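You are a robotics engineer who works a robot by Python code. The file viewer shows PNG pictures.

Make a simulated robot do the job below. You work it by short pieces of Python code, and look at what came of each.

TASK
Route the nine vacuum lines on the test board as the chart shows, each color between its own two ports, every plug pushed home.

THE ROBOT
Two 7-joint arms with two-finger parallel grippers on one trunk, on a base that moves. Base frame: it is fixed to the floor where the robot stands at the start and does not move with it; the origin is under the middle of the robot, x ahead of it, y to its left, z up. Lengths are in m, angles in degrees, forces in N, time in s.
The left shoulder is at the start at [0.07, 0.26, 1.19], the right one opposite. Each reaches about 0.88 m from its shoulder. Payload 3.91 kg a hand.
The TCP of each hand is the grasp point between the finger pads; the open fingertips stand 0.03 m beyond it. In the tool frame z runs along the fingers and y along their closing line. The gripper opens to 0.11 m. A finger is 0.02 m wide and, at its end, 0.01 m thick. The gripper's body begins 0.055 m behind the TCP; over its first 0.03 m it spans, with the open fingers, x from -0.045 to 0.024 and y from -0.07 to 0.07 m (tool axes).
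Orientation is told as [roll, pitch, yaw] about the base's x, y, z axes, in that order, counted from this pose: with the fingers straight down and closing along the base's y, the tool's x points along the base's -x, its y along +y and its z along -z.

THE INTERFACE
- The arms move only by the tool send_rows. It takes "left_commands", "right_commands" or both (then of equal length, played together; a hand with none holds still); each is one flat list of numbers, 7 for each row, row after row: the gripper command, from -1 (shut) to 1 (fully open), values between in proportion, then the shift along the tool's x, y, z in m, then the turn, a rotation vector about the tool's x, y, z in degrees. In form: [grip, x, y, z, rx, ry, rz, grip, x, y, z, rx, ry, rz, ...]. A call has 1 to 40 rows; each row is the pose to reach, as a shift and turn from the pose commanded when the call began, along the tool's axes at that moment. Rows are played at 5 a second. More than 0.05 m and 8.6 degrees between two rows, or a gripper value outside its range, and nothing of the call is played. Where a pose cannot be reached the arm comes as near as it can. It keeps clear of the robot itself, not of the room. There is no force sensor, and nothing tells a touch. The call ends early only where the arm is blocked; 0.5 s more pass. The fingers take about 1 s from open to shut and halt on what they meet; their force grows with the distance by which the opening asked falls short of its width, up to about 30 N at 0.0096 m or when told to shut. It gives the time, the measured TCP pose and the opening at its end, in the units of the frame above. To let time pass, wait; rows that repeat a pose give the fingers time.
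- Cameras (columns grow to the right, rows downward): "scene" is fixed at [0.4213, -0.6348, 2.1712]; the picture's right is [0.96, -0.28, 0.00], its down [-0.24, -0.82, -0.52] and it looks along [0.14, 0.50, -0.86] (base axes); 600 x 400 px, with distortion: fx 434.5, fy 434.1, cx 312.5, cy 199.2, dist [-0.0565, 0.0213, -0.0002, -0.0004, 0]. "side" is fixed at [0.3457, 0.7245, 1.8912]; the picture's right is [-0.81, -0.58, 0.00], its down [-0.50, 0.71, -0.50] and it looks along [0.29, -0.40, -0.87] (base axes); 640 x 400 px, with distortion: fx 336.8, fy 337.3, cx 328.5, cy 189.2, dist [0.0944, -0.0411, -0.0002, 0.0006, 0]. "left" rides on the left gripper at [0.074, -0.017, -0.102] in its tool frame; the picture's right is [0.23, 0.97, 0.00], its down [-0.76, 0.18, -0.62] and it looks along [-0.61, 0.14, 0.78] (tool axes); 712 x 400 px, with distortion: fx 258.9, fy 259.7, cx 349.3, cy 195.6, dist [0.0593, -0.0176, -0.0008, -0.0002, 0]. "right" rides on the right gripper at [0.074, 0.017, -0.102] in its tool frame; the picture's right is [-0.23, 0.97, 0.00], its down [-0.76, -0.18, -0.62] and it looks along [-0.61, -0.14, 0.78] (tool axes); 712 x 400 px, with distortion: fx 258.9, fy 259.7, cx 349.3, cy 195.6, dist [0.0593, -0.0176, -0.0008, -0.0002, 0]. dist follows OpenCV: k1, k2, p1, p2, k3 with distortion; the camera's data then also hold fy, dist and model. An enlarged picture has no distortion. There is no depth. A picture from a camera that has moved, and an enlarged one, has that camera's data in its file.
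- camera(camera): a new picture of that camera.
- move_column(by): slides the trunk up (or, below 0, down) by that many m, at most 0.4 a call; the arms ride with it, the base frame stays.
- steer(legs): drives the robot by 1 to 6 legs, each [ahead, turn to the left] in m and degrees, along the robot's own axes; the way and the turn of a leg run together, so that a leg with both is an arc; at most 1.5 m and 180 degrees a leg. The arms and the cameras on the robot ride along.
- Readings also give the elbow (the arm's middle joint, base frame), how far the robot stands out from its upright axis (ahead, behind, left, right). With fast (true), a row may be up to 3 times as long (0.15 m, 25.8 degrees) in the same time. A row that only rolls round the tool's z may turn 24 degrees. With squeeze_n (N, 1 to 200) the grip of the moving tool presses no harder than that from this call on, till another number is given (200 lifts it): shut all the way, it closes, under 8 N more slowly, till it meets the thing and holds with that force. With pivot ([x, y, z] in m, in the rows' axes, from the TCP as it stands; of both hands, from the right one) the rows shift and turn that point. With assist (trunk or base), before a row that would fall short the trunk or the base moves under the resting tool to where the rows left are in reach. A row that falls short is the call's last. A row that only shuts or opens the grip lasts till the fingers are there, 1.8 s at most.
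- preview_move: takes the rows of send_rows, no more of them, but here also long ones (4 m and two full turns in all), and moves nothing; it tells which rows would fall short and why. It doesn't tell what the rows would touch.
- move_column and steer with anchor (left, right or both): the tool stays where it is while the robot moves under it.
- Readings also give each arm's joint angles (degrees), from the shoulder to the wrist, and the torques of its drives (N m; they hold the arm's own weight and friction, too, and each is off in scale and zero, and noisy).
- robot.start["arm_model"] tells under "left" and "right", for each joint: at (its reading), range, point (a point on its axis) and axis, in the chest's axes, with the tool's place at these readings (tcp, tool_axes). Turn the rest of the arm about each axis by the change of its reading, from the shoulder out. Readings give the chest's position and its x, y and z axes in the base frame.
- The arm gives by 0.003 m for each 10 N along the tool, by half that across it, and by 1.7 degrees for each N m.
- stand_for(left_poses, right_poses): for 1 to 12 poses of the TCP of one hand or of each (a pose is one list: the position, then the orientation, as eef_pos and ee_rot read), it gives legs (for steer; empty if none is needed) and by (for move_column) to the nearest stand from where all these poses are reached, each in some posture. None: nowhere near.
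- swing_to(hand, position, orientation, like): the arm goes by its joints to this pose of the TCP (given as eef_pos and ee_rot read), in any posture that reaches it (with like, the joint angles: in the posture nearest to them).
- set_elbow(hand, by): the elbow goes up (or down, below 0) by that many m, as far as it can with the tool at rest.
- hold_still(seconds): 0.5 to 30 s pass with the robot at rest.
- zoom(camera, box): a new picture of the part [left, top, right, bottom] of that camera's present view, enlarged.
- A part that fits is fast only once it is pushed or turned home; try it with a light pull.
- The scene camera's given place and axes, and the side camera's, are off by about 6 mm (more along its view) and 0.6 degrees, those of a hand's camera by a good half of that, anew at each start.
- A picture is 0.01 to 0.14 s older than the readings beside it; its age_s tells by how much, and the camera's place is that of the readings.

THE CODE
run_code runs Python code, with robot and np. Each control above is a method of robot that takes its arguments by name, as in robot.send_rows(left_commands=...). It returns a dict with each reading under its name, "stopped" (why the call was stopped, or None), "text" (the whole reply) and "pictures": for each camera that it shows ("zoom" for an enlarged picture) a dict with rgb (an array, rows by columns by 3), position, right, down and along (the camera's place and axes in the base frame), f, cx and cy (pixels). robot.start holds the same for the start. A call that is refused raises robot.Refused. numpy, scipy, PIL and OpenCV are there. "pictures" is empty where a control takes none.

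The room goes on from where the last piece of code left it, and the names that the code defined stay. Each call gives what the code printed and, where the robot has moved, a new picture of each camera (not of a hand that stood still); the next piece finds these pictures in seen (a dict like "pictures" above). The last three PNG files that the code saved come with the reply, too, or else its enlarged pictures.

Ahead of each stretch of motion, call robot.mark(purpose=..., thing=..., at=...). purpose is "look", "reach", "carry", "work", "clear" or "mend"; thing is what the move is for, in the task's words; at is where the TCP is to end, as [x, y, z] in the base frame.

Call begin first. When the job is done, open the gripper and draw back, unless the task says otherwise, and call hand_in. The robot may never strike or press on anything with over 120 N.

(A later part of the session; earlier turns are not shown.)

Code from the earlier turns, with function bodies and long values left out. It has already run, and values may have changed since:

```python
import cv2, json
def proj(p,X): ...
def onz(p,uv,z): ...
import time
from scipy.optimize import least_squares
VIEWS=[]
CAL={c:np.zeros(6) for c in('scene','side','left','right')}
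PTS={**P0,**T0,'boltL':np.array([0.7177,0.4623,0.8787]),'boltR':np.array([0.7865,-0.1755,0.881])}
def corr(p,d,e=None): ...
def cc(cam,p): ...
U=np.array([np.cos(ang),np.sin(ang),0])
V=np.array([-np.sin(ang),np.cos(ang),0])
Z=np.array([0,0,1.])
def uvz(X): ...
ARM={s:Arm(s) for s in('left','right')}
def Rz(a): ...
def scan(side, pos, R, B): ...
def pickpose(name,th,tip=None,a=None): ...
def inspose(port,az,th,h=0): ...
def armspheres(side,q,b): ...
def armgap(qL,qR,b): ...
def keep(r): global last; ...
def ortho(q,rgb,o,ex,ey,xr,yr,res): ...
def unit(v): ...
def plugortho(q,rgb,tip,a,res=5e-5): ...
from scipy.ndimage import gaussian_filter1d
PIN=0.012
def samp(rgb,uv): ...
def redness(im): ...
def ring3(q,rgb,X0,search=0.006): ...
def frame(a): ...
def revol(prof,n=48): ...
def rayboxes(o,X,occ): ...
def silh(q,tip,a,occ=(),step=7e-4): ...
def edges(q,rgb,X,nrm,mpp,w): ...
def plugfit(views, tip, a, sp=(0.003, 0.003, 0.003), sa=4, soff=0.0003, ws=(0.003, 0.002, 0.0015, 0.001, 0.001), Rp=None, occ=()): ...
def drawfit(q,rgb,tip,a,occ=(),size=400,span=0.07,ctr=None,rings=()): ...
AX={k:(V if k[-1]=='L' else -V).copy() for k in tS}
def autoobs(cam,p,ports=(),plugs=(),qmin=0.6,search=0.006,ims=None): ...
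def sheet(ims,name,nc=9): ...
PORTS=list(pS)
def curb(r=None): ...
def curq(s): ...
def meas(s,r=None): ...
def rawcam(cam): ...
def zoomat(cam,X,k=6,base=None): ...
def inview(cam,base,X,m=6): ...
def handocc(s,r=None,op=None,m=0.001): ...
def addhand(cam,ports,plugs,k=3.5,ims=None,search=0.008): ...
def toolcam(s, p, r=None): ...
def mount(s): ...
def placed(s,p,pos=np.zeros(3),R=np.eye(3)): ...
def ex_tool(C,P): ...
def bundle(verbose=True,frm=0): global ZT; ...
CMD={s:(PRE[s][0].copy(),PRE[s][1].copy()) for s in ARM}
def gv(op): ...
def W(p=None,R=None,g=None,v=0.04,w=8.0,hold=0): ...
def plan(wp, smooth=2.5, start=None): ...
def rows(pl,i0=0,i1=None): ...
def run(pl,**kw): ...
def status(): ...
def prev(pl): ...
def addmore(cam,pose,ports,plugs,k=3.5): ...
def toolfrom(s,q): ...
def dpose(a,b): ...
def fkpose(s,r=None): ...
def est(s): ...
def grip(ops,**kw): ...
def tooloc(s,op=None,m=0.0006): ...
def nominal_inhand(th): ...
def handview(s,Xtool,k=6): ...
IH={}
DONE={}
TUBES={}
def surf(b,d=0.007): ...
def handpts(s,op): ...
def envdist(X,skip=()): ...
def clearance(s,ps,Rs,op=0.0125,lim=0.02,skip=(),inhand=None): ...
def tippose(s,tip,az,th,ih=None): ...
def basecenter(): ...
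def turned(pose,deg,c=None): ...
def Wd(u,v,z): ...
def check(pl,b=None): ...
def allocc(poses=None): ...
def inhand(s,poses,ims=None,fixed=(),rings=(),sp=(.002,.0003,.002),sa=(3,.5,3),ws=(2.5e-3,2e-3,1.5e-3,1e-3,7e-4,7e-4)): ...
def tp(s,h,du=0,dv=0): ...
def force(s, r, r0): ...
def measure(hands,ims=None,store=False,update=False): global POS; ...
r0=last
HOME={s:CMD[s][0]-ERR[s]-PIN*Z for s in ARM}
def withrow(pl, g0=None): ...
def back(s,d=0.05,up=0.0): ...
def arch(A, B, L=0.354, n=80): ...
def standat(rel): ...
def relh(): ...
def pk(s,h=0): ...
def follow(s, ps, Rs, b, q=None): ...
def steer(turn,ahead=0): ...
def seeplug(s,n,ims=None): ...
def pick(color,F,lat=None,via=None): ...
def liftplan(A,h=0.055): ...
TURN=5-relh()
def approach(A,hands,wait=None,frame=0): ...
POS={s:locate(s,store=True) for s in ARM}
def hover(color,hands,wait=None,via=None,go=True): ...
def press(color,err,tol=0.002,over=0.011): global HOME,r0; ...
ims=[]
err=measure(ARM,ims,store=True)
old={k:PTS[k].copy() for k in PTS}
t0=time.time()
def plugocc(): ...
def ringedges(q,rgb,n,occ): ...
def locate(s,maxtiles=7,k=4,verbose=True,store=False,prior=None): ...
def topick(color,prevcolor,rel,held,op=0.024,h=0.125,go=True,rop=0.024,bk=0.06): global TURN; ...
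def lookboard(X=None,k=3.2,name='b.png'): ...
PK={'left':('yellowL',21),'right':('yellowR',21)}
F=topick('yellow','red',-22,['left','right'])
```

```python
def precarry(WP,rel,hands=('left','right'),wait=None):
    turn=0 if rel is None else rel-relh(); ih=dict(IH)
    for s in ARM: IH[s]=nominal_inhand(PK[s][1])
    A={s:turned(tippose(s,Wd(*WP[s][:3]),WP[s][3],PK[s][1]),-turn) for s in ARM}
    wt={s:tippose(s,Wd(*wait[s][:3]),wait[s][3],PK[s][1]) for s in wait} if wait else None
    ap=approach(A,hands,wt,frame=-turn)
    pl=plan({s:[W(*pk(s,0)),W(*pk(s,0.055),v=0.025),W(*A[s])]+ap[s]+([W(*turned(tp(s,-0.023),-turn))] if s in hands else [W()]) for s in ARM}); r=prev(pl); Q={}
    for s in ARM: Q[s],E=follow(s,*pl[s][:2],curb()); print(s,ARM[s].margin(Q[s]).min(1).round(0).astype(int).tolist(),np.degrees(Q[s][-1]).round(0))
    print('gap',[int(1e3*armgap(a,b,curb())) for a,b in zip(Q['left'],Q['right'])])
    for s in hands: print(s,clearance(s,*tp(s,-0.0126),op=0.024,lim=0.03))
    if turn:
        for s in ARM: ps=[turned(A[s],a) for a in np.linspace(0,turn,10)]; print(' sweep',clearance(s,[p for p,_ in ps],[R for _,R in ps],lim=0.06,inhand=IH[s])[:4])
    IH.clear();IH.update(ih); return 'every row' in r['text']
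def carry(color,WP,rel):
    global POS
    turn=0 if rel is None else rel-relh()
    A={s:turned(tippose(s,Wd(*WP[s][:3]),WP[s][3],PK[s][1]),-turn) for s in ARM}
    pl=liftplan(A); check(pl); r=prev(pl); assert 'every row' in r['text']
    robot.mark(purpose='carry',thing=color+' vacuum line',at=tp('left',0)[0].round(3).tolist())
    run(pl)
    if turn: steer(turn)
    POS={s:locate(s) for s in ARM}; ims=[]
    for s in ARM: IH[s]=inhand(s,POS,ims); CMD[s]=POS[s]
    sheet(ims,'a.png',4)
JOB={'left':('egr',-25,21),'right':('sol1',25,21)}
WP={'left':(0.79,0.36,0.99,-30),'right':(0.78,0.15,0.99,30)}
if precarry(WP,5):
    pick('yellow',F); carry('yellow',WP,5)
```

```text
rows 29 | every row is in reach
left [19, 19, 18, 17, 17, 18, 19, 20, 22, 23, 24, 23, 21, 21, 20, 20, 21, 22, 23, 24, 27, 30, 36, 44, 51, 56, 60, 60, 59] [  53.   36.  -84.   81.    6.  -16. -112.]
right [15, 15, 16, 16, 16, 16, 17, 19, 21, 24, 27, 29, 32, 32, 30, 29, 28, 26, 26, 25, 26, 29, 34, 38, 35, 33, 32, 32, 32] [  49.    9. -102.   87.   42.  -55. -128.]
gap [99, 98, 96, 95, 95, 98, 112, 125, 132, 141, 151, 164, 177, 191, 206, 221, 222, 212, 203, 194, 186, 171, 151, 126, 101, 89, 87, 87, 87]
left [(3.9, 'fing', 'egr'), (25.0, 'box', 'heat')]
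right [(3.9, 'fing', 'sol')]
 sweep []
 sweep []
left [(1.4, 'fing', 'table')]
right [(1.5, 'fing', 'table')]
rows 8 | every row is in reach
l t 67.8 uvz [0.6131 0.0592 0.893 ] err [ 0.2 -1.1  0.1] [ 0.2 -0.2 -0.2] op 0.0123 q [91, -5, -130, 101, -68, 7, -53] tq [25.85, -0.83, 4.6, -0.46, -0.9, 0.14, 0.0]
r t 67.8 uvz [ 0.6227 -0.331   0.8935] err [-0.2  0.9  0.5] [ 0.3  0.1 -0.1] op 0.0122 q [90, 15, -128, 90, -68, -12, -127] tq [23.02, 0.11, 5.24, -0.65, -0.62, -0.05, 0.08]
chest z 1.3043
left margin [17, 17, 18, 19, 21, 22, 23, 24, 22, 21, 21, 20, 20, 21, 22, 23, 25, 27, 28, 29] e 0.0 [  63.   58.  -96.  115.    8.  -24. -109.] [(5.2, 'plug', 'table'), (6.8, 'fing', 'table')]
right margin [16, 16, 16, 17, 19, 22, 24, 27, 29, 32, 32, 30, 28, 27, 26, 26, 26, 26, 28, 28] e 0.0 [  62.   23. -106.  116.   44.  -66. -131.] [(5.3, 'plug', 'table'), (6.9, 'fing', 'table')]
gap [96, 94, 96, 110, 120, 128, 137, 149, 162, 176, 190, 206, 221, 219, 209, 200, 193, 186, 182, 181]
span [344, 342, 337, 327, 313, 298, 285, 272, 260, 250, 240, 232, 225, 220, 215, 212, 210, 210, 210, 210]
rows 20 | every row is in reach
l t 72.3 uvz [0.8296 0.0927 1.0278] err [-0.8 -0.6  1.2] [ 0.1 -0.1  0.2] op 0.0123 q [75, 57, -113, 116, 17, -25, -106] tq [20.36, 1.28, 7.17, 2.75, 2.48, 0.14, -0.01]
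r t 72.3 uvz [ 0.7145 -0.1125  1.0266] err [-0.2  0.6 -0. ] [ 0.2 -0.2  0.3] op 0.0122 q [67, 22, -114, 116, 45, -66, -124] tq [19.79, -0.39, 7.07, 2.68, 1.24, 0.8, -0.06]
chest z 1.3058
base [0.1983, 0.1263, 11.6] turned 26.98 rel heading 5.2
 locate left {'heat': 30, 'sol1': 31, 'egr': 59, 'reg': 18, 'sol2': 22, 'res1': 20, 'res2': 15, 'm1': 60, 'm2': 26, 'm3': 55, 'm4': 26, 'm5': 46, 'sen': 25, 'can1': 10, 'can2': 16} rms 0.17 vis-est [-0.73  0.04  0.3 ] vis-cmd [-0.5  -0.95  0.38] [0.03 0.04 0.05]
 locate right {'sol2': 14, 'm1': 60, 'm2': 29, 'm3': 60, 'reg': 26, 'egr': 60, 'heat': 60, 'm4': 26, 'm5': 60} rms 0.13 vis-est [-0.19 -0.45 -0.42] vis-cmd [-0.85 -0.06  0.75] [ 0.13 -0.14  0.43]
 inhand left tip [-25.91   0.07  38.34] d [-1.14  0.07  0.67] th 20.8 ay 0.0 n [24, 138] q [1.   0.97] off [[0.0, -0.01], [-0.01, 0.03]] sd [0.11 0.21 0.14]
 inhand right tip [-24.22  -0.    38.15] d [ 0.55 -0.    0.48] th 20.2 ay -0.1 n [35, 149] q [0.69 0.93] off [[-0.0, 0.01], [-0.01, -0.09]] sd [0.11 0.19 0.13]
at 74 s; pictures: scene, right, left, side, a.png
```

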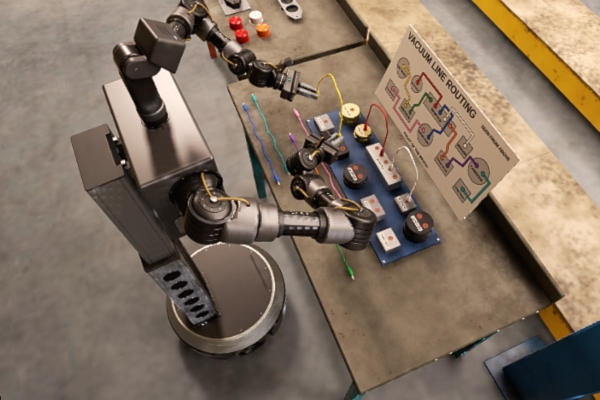

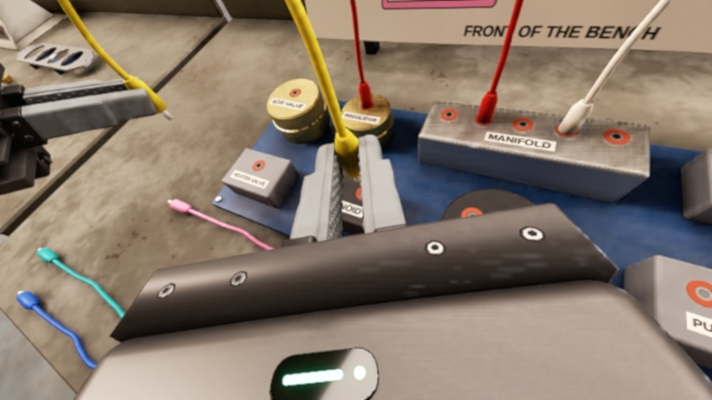

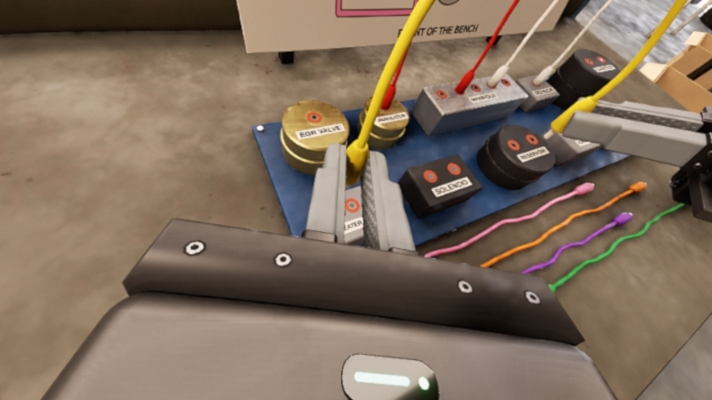

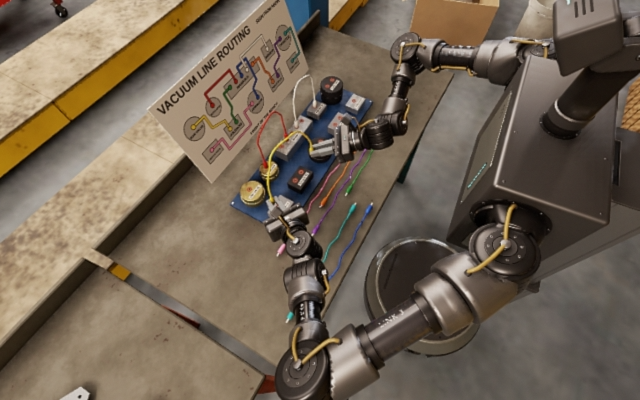

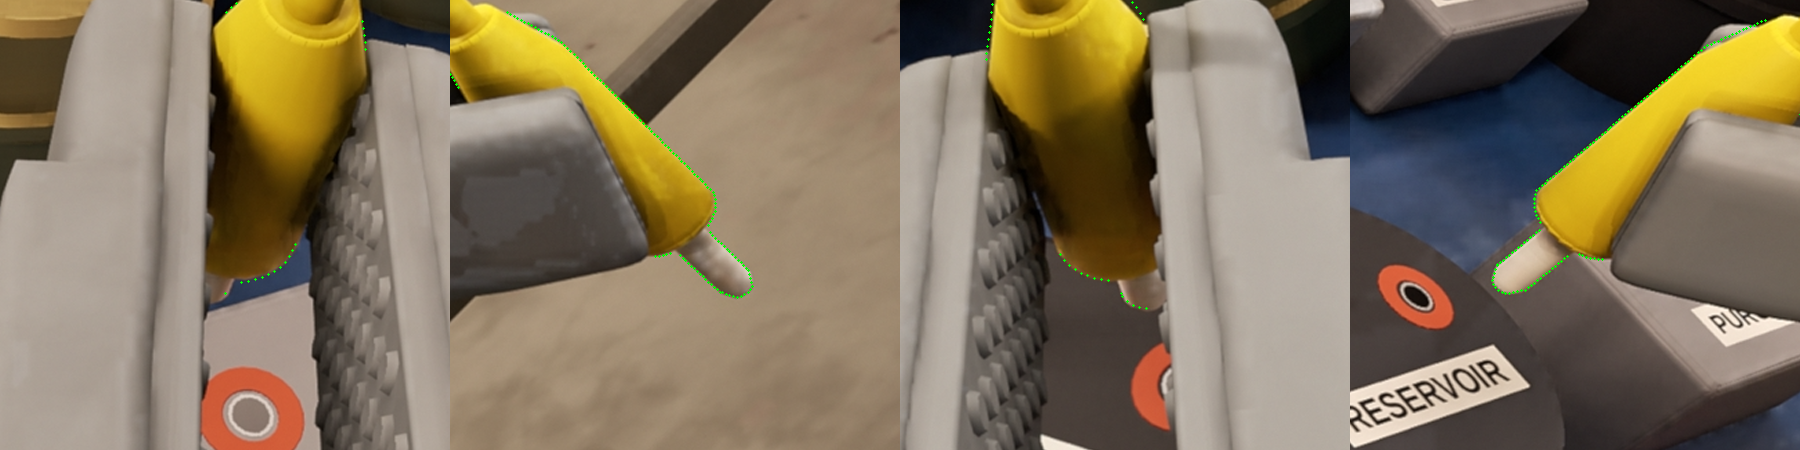

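```python
hover('yellow',['left','right'])
ims=[];err=measure(ARM,ims)
press('yellow',err)
measure(ARM,ims);sheet(ims,'a.png',4)
```

```text
left margin [30, 34, 40, 47, 53, 57, 59, 59] e 0.0 [  55.   38.  -83.   85.    3.  -18. -111.] [(4.6, 'plug', 'egr')]
right margin [29, 32, 37, 36, 34, 33, 33, 33] e 0.0 [  53.   10. -104.   91.   44.  -59. -129.] [(4.6, 'plug', 'sol')]
gap [174, 160, 140, 113, 96, 89, 89, 89]
span [202, 188, 170, 157, 153, 153, 153, 153]
rows 8 | every row is in reach
l t 76.5 uvz [0.8966 0.3362 0.9617] err [ 1.8 -1.7 -0.7] [-0.   0.   0.1] op 0.0123 q [70, 36, -109, 84, 15, -20, -97] tq [28.04, 1.29, 7.42, 1.03, 2.6, 0.04, -0.03]
r t 76.5 uvz [0.7868 0.2064 0.9466] err [-0.6  0.6 -0.2] [0.2 0.4 0. ] op 0.0122 q [59, 9, -112, 91, 42, -62, -119] tq [19.05, -2.9, 6.96, 2.45, 1.42, 0.66, -0.04]
chest z 1.3056
 locate left {'reg': 20, 'sol2': 17, 'm1': 60, 'm2': 22, 'm3': 32, 'm4': 25, 'res1': 47, 'res2': 43, 'm5': 27, 'sen': 24} rms 0.22 vis-est [-0.   -0.24  0.37] vis-cmd [ 0.14 -0.59 -0.26] [-0.07  0.14 -0.03]
 locate right {'sol1': 14, 'sol2': 58, 'heat': 60, 'res1': 60, 'reg': 25, 'm1': 60, 'm2': 26, 'egr': 51, 'm3': 60} rms 0.22 vis-est [ 0.89 -1.86 -0.14] vis-cmd [ 0.38 -1.34 -0.35] [0.22 0.16 0.12]
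 inhand left tip [-25.58   0.05  37.87] d [ 0.33 -0.02 -0.46] th 20.9 ay 0.2 n [27, 74] q [0.96 0.89] off [[-0.0, 0.0], [0.0, -0.03]] sd [0.17 0.16 0.16]
left tip-port mm [-0.23 -0.49  5.17] tilt [-0.08 -0.23]
 inhand right tip [-24.9   -0.06  38.87] d [-0.68 -0.06  0.71] th 20.9 ay 0.0 n [31, 70] q [1.   0.99] off [[0.0, -0.01], [-0.01, 0.05]] sd [0.16 0.24 0.17]
right tip-port mm [ 0.62 -0.91  3.74] tilt [0.55 0.39]
l t 78.4 uvz [0.8941 0.3383 0.9444] err [-0.9 -0.1 10.2] [-0.2 -1.   0.2] op 0.0123 q [67, 35, -109, 80, 19, -18, -98] tq [15.55, 0.4, 1.38, 0.61, -2.22, 0.05, -0.04]
r t 78.4 uvz [0.7871 0.206  0.9308] err [ 0.4 -0.7 10.7] [ 0.8 -0.9 -0.3] op 0.0122 q [57, 7, -114, 87, 45, -59, -118] tq [8.97, -1.89, 0.48, 2.17, -1.69, -0.72, -0.02]
chest z 1.3063
push force [array([  2.7,  -3.5, -18.9]), array([ -3. ,   1.2, -17.4])]
l t 79.2 uvz [0.8945 0.3383 0.9451] err [-0.5 -0.1 -1.6] [ 0.1  0.4 -0.1] op 0.0123 q [68, 36, -109, 82, 16, -19, -98] tq [28.49, 0.89, 7.95, 0.73, 2.95, 0.05, 0.04]
r t 79.2 uvz [0.7872 0.2072 0.9301] err [ 0.4  0.5 -2.5] [-0.3  0.3  0. ] op 0.0122 q [58, 8, -113, 88, 43, -60, -118] tq [21.0, -4.36, 8.73, 4.3, 2.14, 1.37, 0.1]
chest z 1.3054
pull force [array([ 1.4, -0.5,  0.6]), array([-3.4, -0.6,  6.6])]
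 locate left {'reg': 22, 'm1': 60, 'm2': 24, 'm3': 31, 'm4': 24, 'res1': 48, 'res2': 29, 'm5': 27, 'sen': 26} rms 0.25 vis-est [ 0.09 -0.09  0.02] vis-cmd [ 0.15 -0.64 -1.94] [ 0.03  0.24 -0.06]
 locate right {'sol2': 60, 'heat': 60, 'res1': 60, 'reg': 24, 'm1': 57, 'egr': 15, 'm2': 25} rms 0.23 vis-est [ 0.28 -0.55 -0.45] vis-cmd [ 0.53 -0.75 -2.67] [-0.34  0.17 -0.06]
 inhand left tip [-26.05   0.11  38.77] d [-0.13  0.04  0.43] th 21.6 ay 0.3 n [24, 79] q [0.88 0.42] off [[0.0, -0.0], [-0.01, 0.02]] sd [0.22 0.18 0.18]
left tip-port mm [  0.51  -0.34 -13.  ] tilt [ 0.42 -0.56]
 inhand right tip [-24.8   -0.07  38.87] d [-0.58 -0.07  0.72] th 21.0 ay -0.0 n [31, 71] q [0.77 1.  ] off [[0.0, -0.01], [-0.01, 0.04]] sd [0.16 0.28 0.17]
right tip-port mm [  0.21   0.17 -12.84] tilt [ 0.62 -0.09]
at 79 s; pictures: scene, right, left, side, a.png
```

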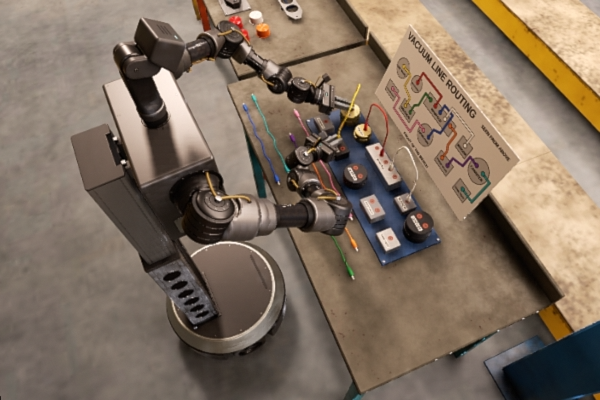

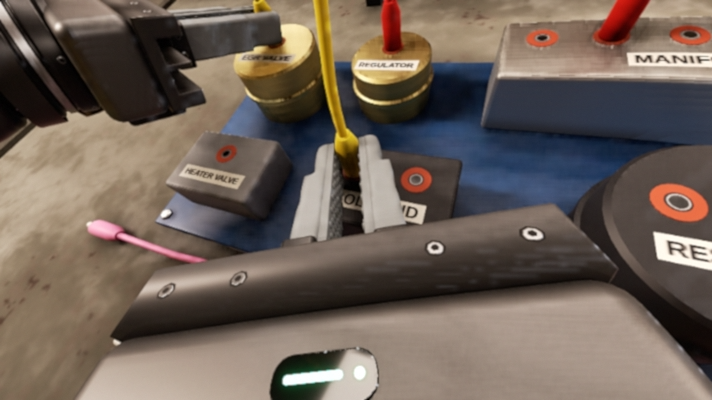

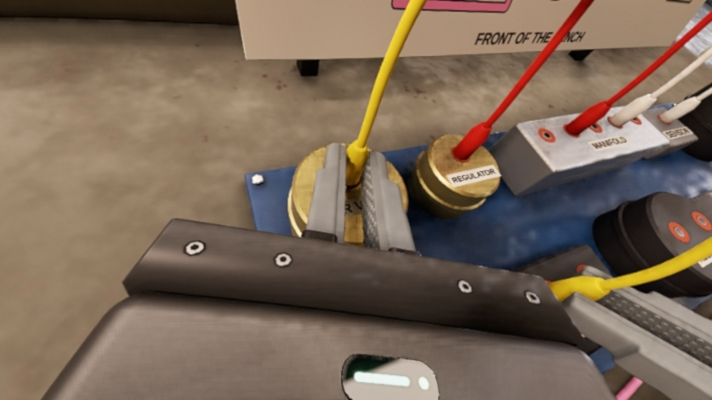

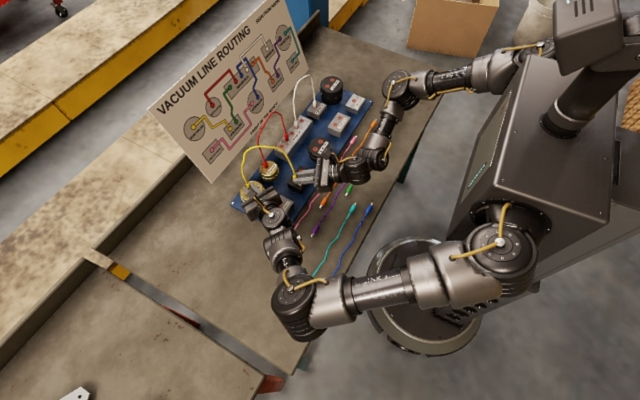

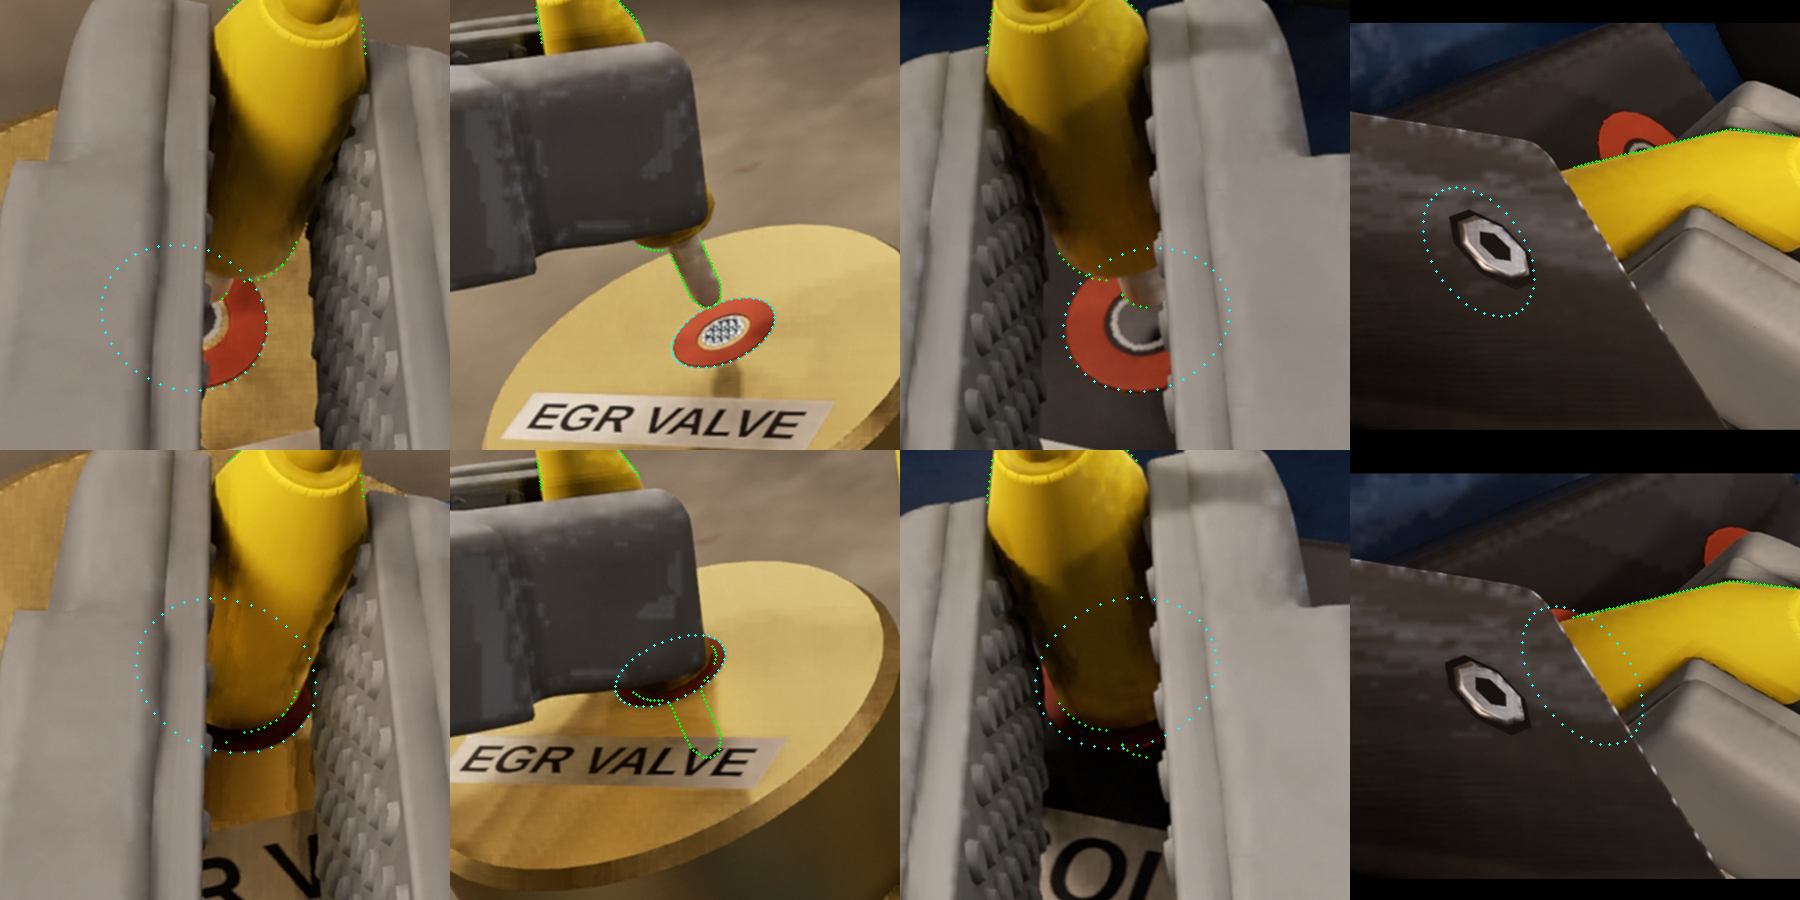

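```python
DONE.update(egr='yellow',sol1='yellow'); TUBES['yellow']=arch(PTS['egr'],PTS['sol1'],0.374)
def evalline(c,thL,thR,pL,azL,pR,azR,rels):
    B=np.array([standat(x) for x in rels])
    mL,qL=scan('left',*pickpose(c+'L',thL),B);mR,qR=scan('right',*pickpose(c+'R',thR),B)
    print(c,'pick',' | '.join('%d: %d %d g%d'%(x,mL[i],mR[i],1e3*armgap(qL[i],qR[i],B[i])) for i,x in enumerate(rels)))
    mL,qL=scan('left',*inspose(pL,azL,thL),B);mR,qR=scan('right',*inspose(pR,azR,thR),B)
    print(c,'ins ',' | '.join('%d: %d %d g%d'%(x,mL[i],mR[i],1e3*armgap(qL[i],qR[i],B[i])) for i,x in enumerate(rels)))
    P={}
    for s,pt,az,th in[('left',pL,azL,thL),('right',pR,azR,thR)]:
        P[s]=tippose(s,PTS[pt]-0.0126*Z,az,th,nominal_inhand(th)); print('   ',pt,az,clearance(s,*P[s],op=0.022,lim=0.03)[1:])
    from scipy.spatial import cKDTree
    H={s:np.vstack(list(handpts(s,0.022).values()))@P[s][1].T+P[s][0] for s in P}; T=arch(PTS[pL],PTS[pR])[8:-8]
    print('    hand-hand',round(1e3*cKDTree(H['left']).query(H['right'])[0].min()),'own tube',[round(1e3*cKDTree(H[s]).query(T)[0].min()) for s in H])
rels=[-20,-15,-10,-5,0,5]
evalline('green',18,24,'sol2',-15,'m1',18,rels)
evalline('orange',24,20,'m5',-15,'pur1',25,rels)
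evalline('purple',20,22,'pur2',-20,'can1',20,rels)
evalline('teal',18,22,'tank',-30,'can2',40,[-35,-25,-15,20,25,30,35])
evalline('blue',24,18,'m3',0,'res2',15,[-10,-5,0,20,25,30,35])
evalline('pink',20,20,'heat',-20,'res1',10,[-5,0,5,10])
```

```text
green pick -20: 16 13 g73 | -15: 17 13 g76 | -10: 16 13 g78 | -5: 12 12 g80 | 0: 8 11 g82 | 5: 3 11 g83
green ins  -20: 10 5 g27 | -15: 13 13 g27 | -10: 18 20 g27 | -5: 24 27 g27 | 0: 30 33 g27 | 5: 36 40 g27
    sol2 -15 [(4.6, 'fing', 'plug_sol1'), (9.2, 'fing', 'tube_yellow')]
    m1 18 [(4.0, 'fing', 'man'), (5.1, 'fing', 'tube_red'), (11.5, 'box', 'res'), (25.8, 'body', 'res')]
    hand-hand 21 own tube [62, 30]
orange pick -20: 13 12 g65 | -15: 13 15 g68 | -10: 13 15 g71 | -5: 13 15 g73 | 0: 12 15 g74 | 5: 7 14 g74
orange ins  -20: 45 43 g25 | -15: 39 49 g25 | -10: 33 46 g25 | -5: 26 41 g25 | 0: 19 38 g25 | 5: 12 34 g25
    m5 -15 [(4.1, 'fing', 'man'), (5.6, 'fing', 'tube_white'), (11.5, 'box', 'res'), (25.6, 'body', 'res')]
    pur1 25 []
    hand-hand 22 own tube [26, 62]
purple pick -20: 12 1 g89 | -15: 13 6 g92 | -10: 14 11 g93 | -5: 14 14 g94 | 0: 15 14 g94 | 5: 15 14 g93
purple ins  -20: 24 43 g69 | -15: 25 51 g69 | -10: 20 58 g69 | -5: 16 57 g69 | 0: 11 52 g69 | 5: 4 48 g69
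    pur2 -20 []
    can1 20 []
    hand-hand 59 own tube [61, 56]
teal pick -35: 19 -99 g93 | -25: 19 -99 g93 | -15: 13 -99 g93 | 20: 17 6 g81 | 25: 18 11 g78 | 30: 18 16 g74 | 35: 18 17 g70
teal ins  -35: 26 -99 g50 | -25: 26 28 g51 | -15: 15 51 g51 | 20: -99 54 g57 | 25: -99 53 g64 | 30: -99 40 g73 | 35: -99 27 g82
    tank -30 [(20.8, 'body', 'pur')]
    can2 40 []
    hand-hand 45 own tube [64, 28]
blue pick -10: 7 -99 g67 | -5: 7 -99 g64 | 0: 8 -6 g62 | 20: 13 9 g57 | 25: 13 13 g54 | 30: 14 18 g51 | 35: 15 18 g47
blue ins  -10: 35 37 g-31 | -5: 29 36 g-30 | 0: 22 29 g-30 | 20: -99 12 g-29 | 25: -99 9 g-24 | 30: -99 5 g-16 | 35: -99 2 g-15
    m3 0 [(6.7, 'fing', 'plug_m2'), (6.7, 'fing', 'plug_m4'), (11.5, 'box', 'res'), (12.7, 'fing', 'tube_red'), (13.3, 'fing', 'tube_white'), (25.4, 'body', 'res')]
    res2 15 []
    hand-hand 0 own tube [4, 63]
pink pick -5: 14 13 g187 | 0: 15 14 g188 | 5: 15 15 g188 | 10: 15 15 g186
pink ins  -5: 34 28 g181 | 0: 37 19 g181 | 5: 41 15 g181 | 10: 45 22 g181
    heat -20 []
    res1 10 []
    hand-hand 184 own tube [42, 41]
at 79 s; pictures: none, as the robot has not moved
```

```python
def topick(color,prevcolor,rel,held,op=0.024,h=0.125,go=True,rop=0.022,bk=0.06,via=None):
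    global TURN
    TURN=0 if rel is None else rel-relh()
    A={s:turned(pk(s,h),-TURN) for s in ARM}
    bk=bk if isinstance(bk,dict) else {s:bk for s in ARM}
    wp={s:[W(back(s,bk[s]),g=rop,v=0.025) if s in held else W()]+([W(*via[s])] if via else [])+[W(*A[s])] for s in ARM}
    ih=dict(IH); IH.clear()
    pl=withrow(plan(wp)); check(pl)
    for s in ARM: print(s,'by row',[(c[0][0],c[0][1][:3],c[0][2]) if c else '' for c in [clearance(s,p,R,op=rop,lim=0.03) for p,R in zip(*pl[s][:2])]])
    r=prev(plan({s:wp[s]+[W(*turned(pk(s,0),-TURN))] for s in ARM})); r2=prev(pl)
    if TURN:
        for s in ARM: ps=[turned(A[s],a) for a in np.linspace(0,TURN,10)]; print(' sweep',clearance(s,[p for p,_ in ps],[R for _,R in ps],op=op,lim=0.05)[:4])
    if not go or 'every row' not in r['text'] or 'every row' not in r2['text']: IH.update(ih); print('NOT RUN'); return None
    robot.mark(purpose='clear',thing=prevcolor+' vacuum line',at=A['left'][0].round(3).tolist())
    run(pl)
    if TURN: robot.mark(purpose='reach',thing=color+' vacuum line',at=pk('left')[0].round(3).tolist()); steer(TURN)
    ims=[];F={s:seeplug(s,PK[s][0],ims) for s in ARM};sheet(ims,'a.png',2); return F
PK={'left':('greenL',18),'right':('greenR',24)}
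topick('green','yellow',-7,['left','right'],go=False,h=0.09)
```

```text
left margin [60, 60, 57, 52, 47, 43, 40, 38, 36, 34, 33, 33, 32, 29, 27, 25, 23, 22, 20, 17, 16] e 0.0 [ 105.   -7. -126.  105.  -66.   13.  -67.] [(3.7, 'fing', 'plug_egr'), (7.1, 'fing', 'egr'), (8.9, 'fing', 'tube_yellow')]
right margin [32, 32, 32, 25, 23, 28, 30, 28, 26, 25, 25, 25, 25, 26, 24, 21, 19, 17, 14, 13, 12] e 0.0 [ 106.   17. -135.  113.  -72.   -3.  -97.] [(3.1, 'fing', 'plug_sol1'), (6.8, 'fing', 'sol'), (8.5, 'fing', 'tube_yellow')]
gap [88, 92, 102, 119, 135, 150, 164, 176, 185, 195, 182, 169, 155, 143, 131, 121, 112, 106, 102, 89, 83]
left by row [(3.7, 'fin', 'plug_egr'), (3.7, 'fin', 'plug_egr'), (10.3, 'fin', 'plug_egr'), (21.3, 'fin', 'egr'), (28.7, 'fin', 'egr'), '', '', '', '', '', '', '', '', '', '', '', '', '', '', '', '']
right by row [(3.1, 'fin', 'plug_sol1'), (3.2, 'fin', 'plug_sol1'), (10.8, 'fin', 'plug_sol1'), (20.9, 'fin', 'sol'), (27.3, 'fin', 'sol'), '', '', '', (25.4, 'fin', 'res'), (25.6, 'fin', 'res'), (29.2, 'fin', 'res'), '', '', '', '', '', '', '', '', '', '']
rows 22 | every row is in reach
rows 21 | every row is in reach
 sweep []
 sweep []
NOT RUN
at 79 s; pictures: scene, side
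```

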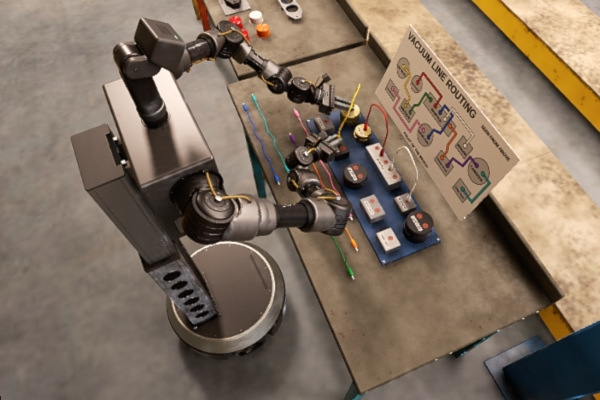

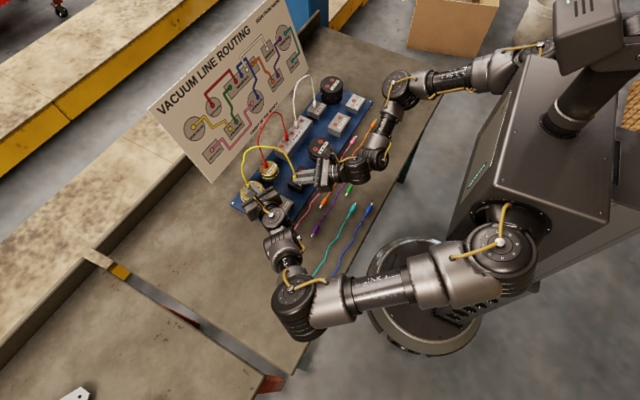

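```python
F=topick('green','yellow',-7,['left','right'],h=0.09); lookboard(PTS['sol2']+0.06*U+0.08*Z)
JOB={'left':('sol2',-11,18),'right':('m1',16,24)}
WP={'left':(0.74,0.21,0.975,-22),'right':(0.80,0.055,0.99,24)}
precarry(WP,None)
```

```text
left margin [60, 60, 57, 52, 47, 43, 40, 38, 36, 34, 33, 33, 32, 29, 27, 25, 23, 22, 20, 17, 16] e 0.0 [ 105.   -7. -126.  105.  -66.   13.  -67.] [(3.7, 'fing', 'plug_egr'), (7.1, 'fing', 'egr'), (8.9, 'fing', 'tube_yellow')]
right margin [32, 32, 32, 25, 23, 28, 30, 28, 26, 25, 25, 25, 25, 26, 24, 21, 19, 17, 14, 13, 12] e 0.0 [ 106.   17. -135.  113.  -72.   -3.  -97.] [(3.1, 'fing', 'plug_sol1'), (6.8, 'fing', 'sol'), (8.5, 'fing', 'tube_yellow')]
gap [88, 92, 102, 119, 135, 150, 164, 176, 185, 195, 182, 169, 155, 143, 131, 121, 112, 106, 102, 89, 83]
left by row [(3.7, 'fin', 'plug_egr'), (3.7, 'fin', 'plug_egr'), (10.3, 'fin', 'plug_egr'), (21.3, 'fin', 'egr'), (28.7, 'fin', 'egr'), '', '', '', '', '', '', '', '', '', '', '', '', '', '', '', '']
right by row [(3.1, 'fin', 'plug_sol1'), (3.2, 'fin', 'plug_sol1'), (10.8, 'fin', 'plug_sol1'), (20.9, 'fin', 'sol'), (27.3, 'fin', 'sol'), '', '', '', (25.4, 'fin', 'res'), (25.6, 'fin', 'res'), (29.2, 'fin', 'res'), '', '', '', '', '', '', '', '', '', '']
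rows 22 | every row is in reach
rows 21 | every row is in reach
 sweep []
 sweep []
l t 84.8 uvz [0.6292 0.2206 0.9829] err [ 0.6  0.1 -0.1] [0.1 0.  0.3] op 0.0219 q [101, -5, -121, 103, -73, 11, -69] tq [26.18, 0.89, 5.43, -1.83, -0.79, 0.05, 0.03]
r t 84.8 uvz [ 0.709  -0.1418  0.9824] err [ 0.9  0.1 -0.6] [-0.1  0.2 -0.2] op 0.0222 q [100, 21, -125, 111, -81, -6, -99] tq [22.11, 0.64, 5.93, -0.27, -0.98, 0.26, 0.08]
chest z 1.3078
base [0.1993, 0.1239, -0.6] turned -12.11 rel heading -6.9
 see left greenL d [-1.02  1.34 -0.  ] yaw 0.3 q 0.97 est-cmd [ 0.79 -0.89 -0.75]
 see right greenR d [-1.07 -1.13 -0.  ] yaw 0.1 q 0.93 est-cmd [ 0.65 -0.03 -1.6 ]
rows 27 | every row is in reach
left [15, 15, 15, 15, 15, 17, 20, 22, 23, 23, 19, 16, 13, 12, 10, 10, 10, 10, 5, 4, 4, 5, 7, 10, 14, 17, 18] [  33.   28.  -87.  103.   64.  -47. -154.]
right [12, 12, 13, 13, 13, 14, 16, 19, 21, 24, 27, 29, 28, 28, 28, 28, 28, 29, 32, 37, 39, 34, 29, 26, 24, 23, 23] [  57.   -0.  -95.   64.   11.  -43. -105.]
gap [82, 81, 80, 80, 82, 95, 105, 112, 121, 132, 145, 158, 171, 184, 192, 178, 165, 152, 137, 114, 85, 56, 35, 25, 24, 24, 24]
left [(4.1, 'fing', 'sol'), (5.4, 'fing', 'plug_sol1'), (9.9, 'fing', 'tube_yellow')]
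right [(0.0, 'fing', 'plug_m2'), (4.0, 'fing', 'man'), (5.0, 'fing', 'tube_red'), (11.5, 'box', 'res'), (25.6, 'body', 'res')]
at 86 s; pictures: scene, right, left, side, a.png, b.png
```

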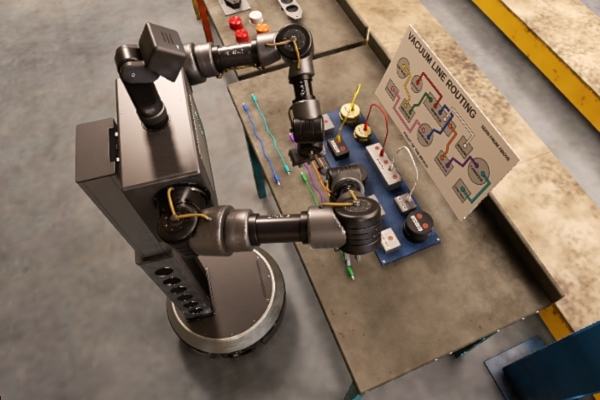

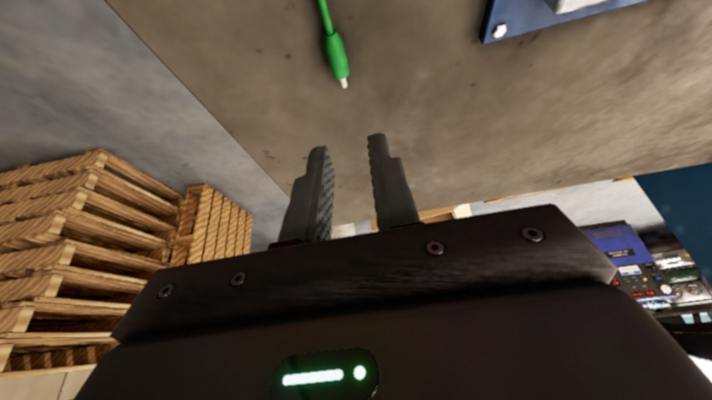

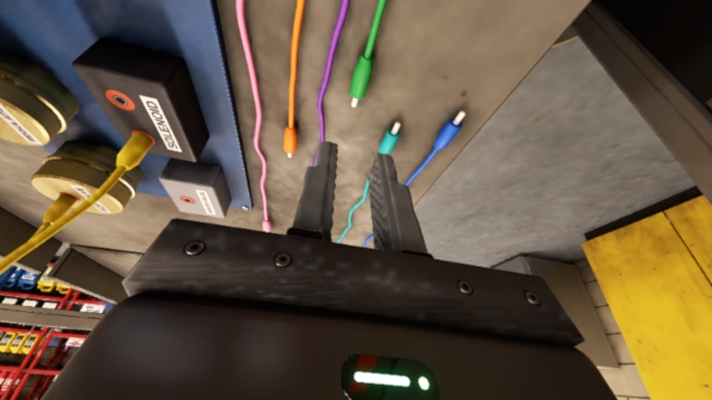

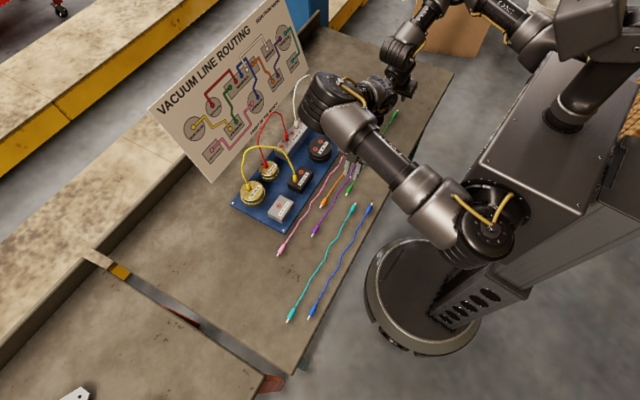

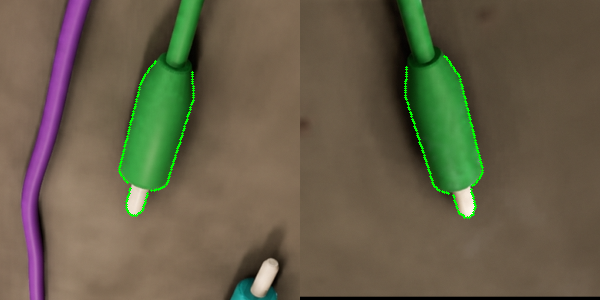

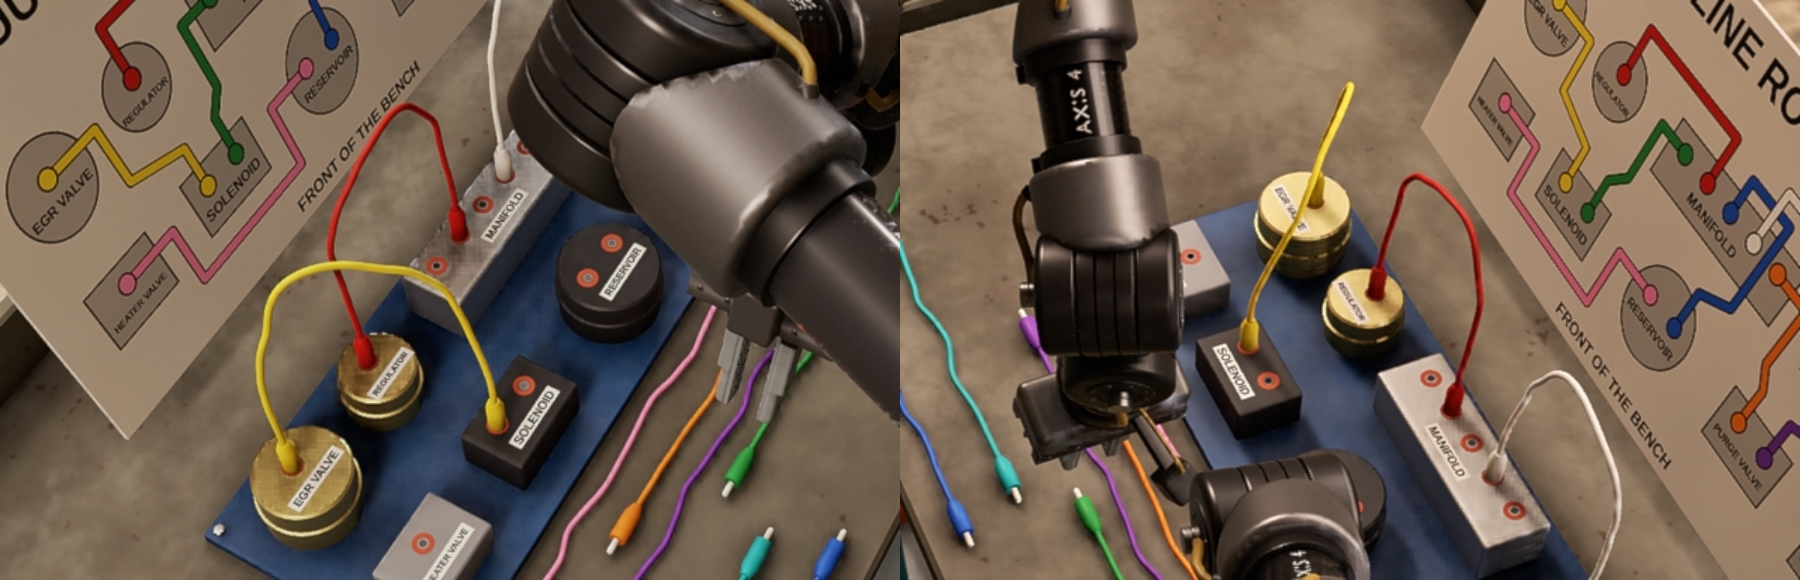

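```python
for azL,azR in[(-14,10),(-16,12),(-18,8),(-14,13)]:
    P={}
    for s,pt,az,th in[('left','sol2',azL,18),('right','m1',azR,24)]:
        P[s]=tippose(s,PTS[pt]-0.0126*Z,az,th,nominal_inhand(th)); print('   ',pt,az,clearance(s,*P[s],op=0.019,lim=0.012),clearance(s,*P[s],op=0.0125,lim=0.012)[:2])
    from scipy.spatial import cKDTree
    H={s:np.vstack(list(handpts(s,0.019).values()))@P[s][1].T+P[s][0] for s in P}; T=arch(PTS['sol2'],PTS['m1'])[8:-8]
    print(azL,azR,'hand-hand',round(1e3*cKDTree(H['left']).query(H['right'])[0].min()),'own tube',[round(1e3*cKDTree(H[s]).query(T)[0].min()) for s in H])
JOB={'left':('sol2',-16,18),'right':('m1',12,24)}
WP={'left':(0.765,0.205,0.975,-25),'right':(0.82,0.055,0.99,22)}
precarry(WP,None)
```

```text
sol2 -14 [(4.1, 'fing', 'sol'), (6.4, 'fing', 'plug_sol1'), (10.9, 'fing', 'tube_yellow')] [(4.1, 'fing', 'sol'), (9.5, 'fing', 'plug_sol1')]
    m1 10 [(4.0, 'fing', 'man'), (4.7, 'fing', 'plug_m2'), (9.5, 'fing', 'tube_red'), (11.5, 'box', 'res')] [(4.0, 'fing', 'man'), (7.4, 'fing', 'plug_m2')]
-14 10 hand-hand 19 own tube [62, 17]
    sol2 -16 [(4.1, 'fing', 'sol'), (5.7, 'fing', 'plug_sol1'), (10.2, 'fing', 'tube_yellow')] [(4.1, 'fing', 'sol'), (8.8, 'fing', 'plug_sol1')]
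    m1 12 [(3.9, 'fing', 'plug_m2'), (4.0, 'fing', 'man'), (8.7, 'fing', 'tube_red'), (11.5, 'box', 'res')] [(4.0, 'fing', 'man'), (6.7, 'fing', 'plug_m2')]
-16 12 hand-hand 20 own tube [62, 21]
    sol2 -18 [(4.1, 'fing', 'sol'), (5.0, 'fing', 'plug_sol1'), (9.6, 'fing', 'tube_yellow')] [(4.1, 'fing', 'sol'), (8.2, 'fing', 'plug_sol1')]
    m1 8 [(4.0, 'fing', 'man'), (5.6, 'fing', 'plug_m2'), (10.4, 'fing', 'tube_red'), (11.5, 'box', 'res')] [(4.0, 'fing', 'man'), (8.2, 'fing', 'plug_m2')]
-18 8 hand-hand 20 own tube [62, 14]
    sol2 -14 [(4.1, 'fing', 'sol'), (6.4, 'fing', 'plug_sol1'), (10.9, 'fing', 'tube_yellow')] [(4.1, 'fing', 'sol'), (9.5, 'fing', 'plug_sol1')]
    m1 13 [(3.4, 'fing', 'plug_m2'), (4.0, 'fing', 'man'), (8.3, 'fing', 'tube_red'), (11.5, 'box', 'res')] [(4.0, 'fing', 'man'), (6.3, 'fing', 'plug_m2')]
-14 13 hand-hand 19 own tube [62, 22]
rows 27 | every row is in reach
left [15, 15, 15, 15, 15, 17, 20, 22, 23, 24, 21, 19, 17, 15, 14, 13, 13, 14, 15, 17, 20, 19, 19, 20, 23, 25, 26] [  36.   32.  -90.  104.   57.  -45. -146.]
right [12, 12, 13, 13, 13, 14, 16, 18, 21, 24, 26, 29, 30, 30, 30, 30, 31, 32, 34, 39, 38, 33, 27, 24, 23, 22, 21] [  58.   -2.  -96.   63.   12.  -47. -103.]
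gap [82, 81, 80, 80, 81, 94, 104, 111, 119, 129, 141, 153, 166, 178, 190, 177, 163, 150, 137, 114, 84, 52, 30, 21, 19, 19, 19]
left [(3.3, 'fing', 'plug_sol1'), (4.1, 'fing', 'sol'), (7.9, 'fing', 'tube_yellow')]
right [(1.9, 'fing', 'plug_m2'), (4.0, 'fing', 'man'), (6.8, 'fing', 'tube_red'), (11.5, 'box', 'res'), (25.4, 'body', 'res')]
at 86 s; pictures: scene, side
```

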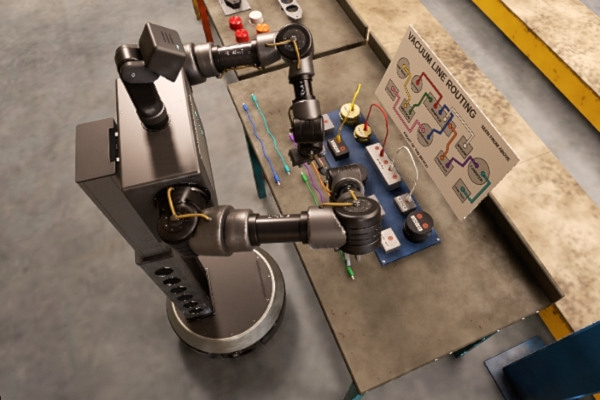

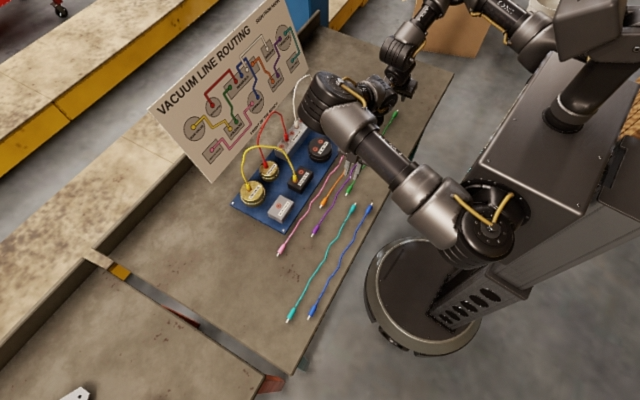

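```python
pick('green',F); carry('green',WP,None)
hover('green',['left','right'],go=False);
```

```text
left [(1.5, 'fing', 'table')]
right [(1.7, 'fing', 'table')]
rows 7 | every row is in reach
l t 88.7 uvz [0.6446 0.1317 0.8923] err [ 1.2  0.2 -0.7] [0.1 0.  0.3] op 0.0122 q [91, -8, -130, 94, -68, 4, -72] tq [25.73, -0.5, 4.57, -1.18, -0.86, 0.03, 0.03]
r t 88.7 uvz [ 0.6449 -0.241   0.8914] err [ 0.2  1.  -1.6] [ 0.1  0.1 -0.2] op 0.0118 q [90, 18, -132, 101, -73, -13, -102] tq [21.85, 0.54, 4.84, -0.13, -0.92, 0.1, 0.0]
chest z 1.3089
left margin [15, 15, 15, 18, 20, 22, 23, 24, 21, 19, 17, 15, 14, 14, 14, 14, 15, 16, 17] e 0.0 [  40.   45.  -92.  127.   53.  -50. -150.] [(5.2, 'plug', 'table'), (6.7, 'fing', 'table')]
right margin [13, 13, 13, 14, 16, 19, 22, 24, 27, 30, 30, 30, 30, 31, 31, 33, 34, 36, 37] e 0.0 [  65.   22.  -96.  107.    6.  -59. -103.] [(5.3, 'plug', 'table'), (6.9, 'fing', 'table')]
gap [81, 79, 81, 94, 101, 108, 117, 128, 140, 153, 166, 178, 187, 173, 160, 148, 136, 128, 125]
span [325, 323, 318, 308, 292, 275, 259, 245, 231, 219, 208, 198, 189, 181, 174, 168, 164, 161, 160]
rows 19 | every row is in reach
l t 93.1 uvz [0.7401 0.2171 1.0101] err [-1.1  1.  -0.4] [ 0.2 -0.1  0.2] op 0.0122 q [41, 45, -94, 128, 55, -49, -151] tq [16.39, 2.91, 5.72, 5.83, 1.22, 0.68, -0.07]
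r t 93.1 uvz [0.7976 0.0462 1.0288] err [1.8 1.  1. ] [-0.1  0.4 -0.1] op 0.0118 q [76, 20, -110, 107, 5, -60, -88] tq [21.75, -0.3, 8.61, 1.57, 1.45, 0.28, 0.06]
chest z 1.3083
 locate left {'sol1': 20, 'heat': 29, 'res1': 47, 'res2': 28, 'reg': 26, 'm1': 58, 'egr': 26, 'm3': 60, 'm4': 32, 'm5': 60, 'pur1': 60, 'pur2': 60, 'tank': 58} rms 0.14 vis-est [-0.12 -0.13 -0.37] vis-cmd [-0.22  0.54 -1.1 ] [ 0.09 -0.09  0.16]
 locate right {'res1': 13, 'm3': 60, 'm4': 28, 'm2': 19, 'm5': 60, 'm1': 19, 'sol2': 60, 'sol1': 22, 'sen': 26, 'reg': 25, 'egr': 26, 'heat': 60} rms 0.13 vis-est [-0.37 -0.56 -0.54] vis-cmd [ 1.45 -0.29 -0.67] [-0.25  0.36 -0.25]
 inhand left tip [-2.547e+01  1.000e-02  3.564e+01] d [ 0.15  0.01 -0.36] th 17.4 ay -0.1 n [29, 124] q [0.86 0.87] off [[0.0, -0.0], [-0.01, 0.02]] sd [0.11 0.2  0.17]
 inhand right tip [-2.393e+01 -3.000e-02  3.832e+01] d [-0.06 -0.03 -0.96] th 23.7 ay 0.4 n [30, 94] q [0.8  0.88] off [[-0.0, 0.01], [-0.0, -0.04]] sd [0.14 0.17 0.16]
left margin [17, 19, 19, 18, 19, 20, 22, 22] e 0.0 [  37.   33.  -91.  108.   59.  -48. -150.] [(4.6, 'plug', 'sol'), (10.2, 'fing', 'plug_sol1'), (13.3, 'fing', 'tube_yellow')]
right margin [38, 41, 36, 30, 26, 24, 23, 23] e 0.0 [  59.   -0.  -94.   67.   10.  -50. -103.] [(4.8, 'plug', 'man'), (9.5, 'fing', 'plug_m2'), (10.5, 'fing', 'tube_red'), (19.2, 'plug', 'plug_m2')]
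gap [118, 98, 68, 41, 25, 20, 20, 20]
span [156, 146, 133, 125, 124, 124, 124, 124]
rows 8 | every row is in reach
at 93 s; pictures: scene, right, left, side, a.png
```

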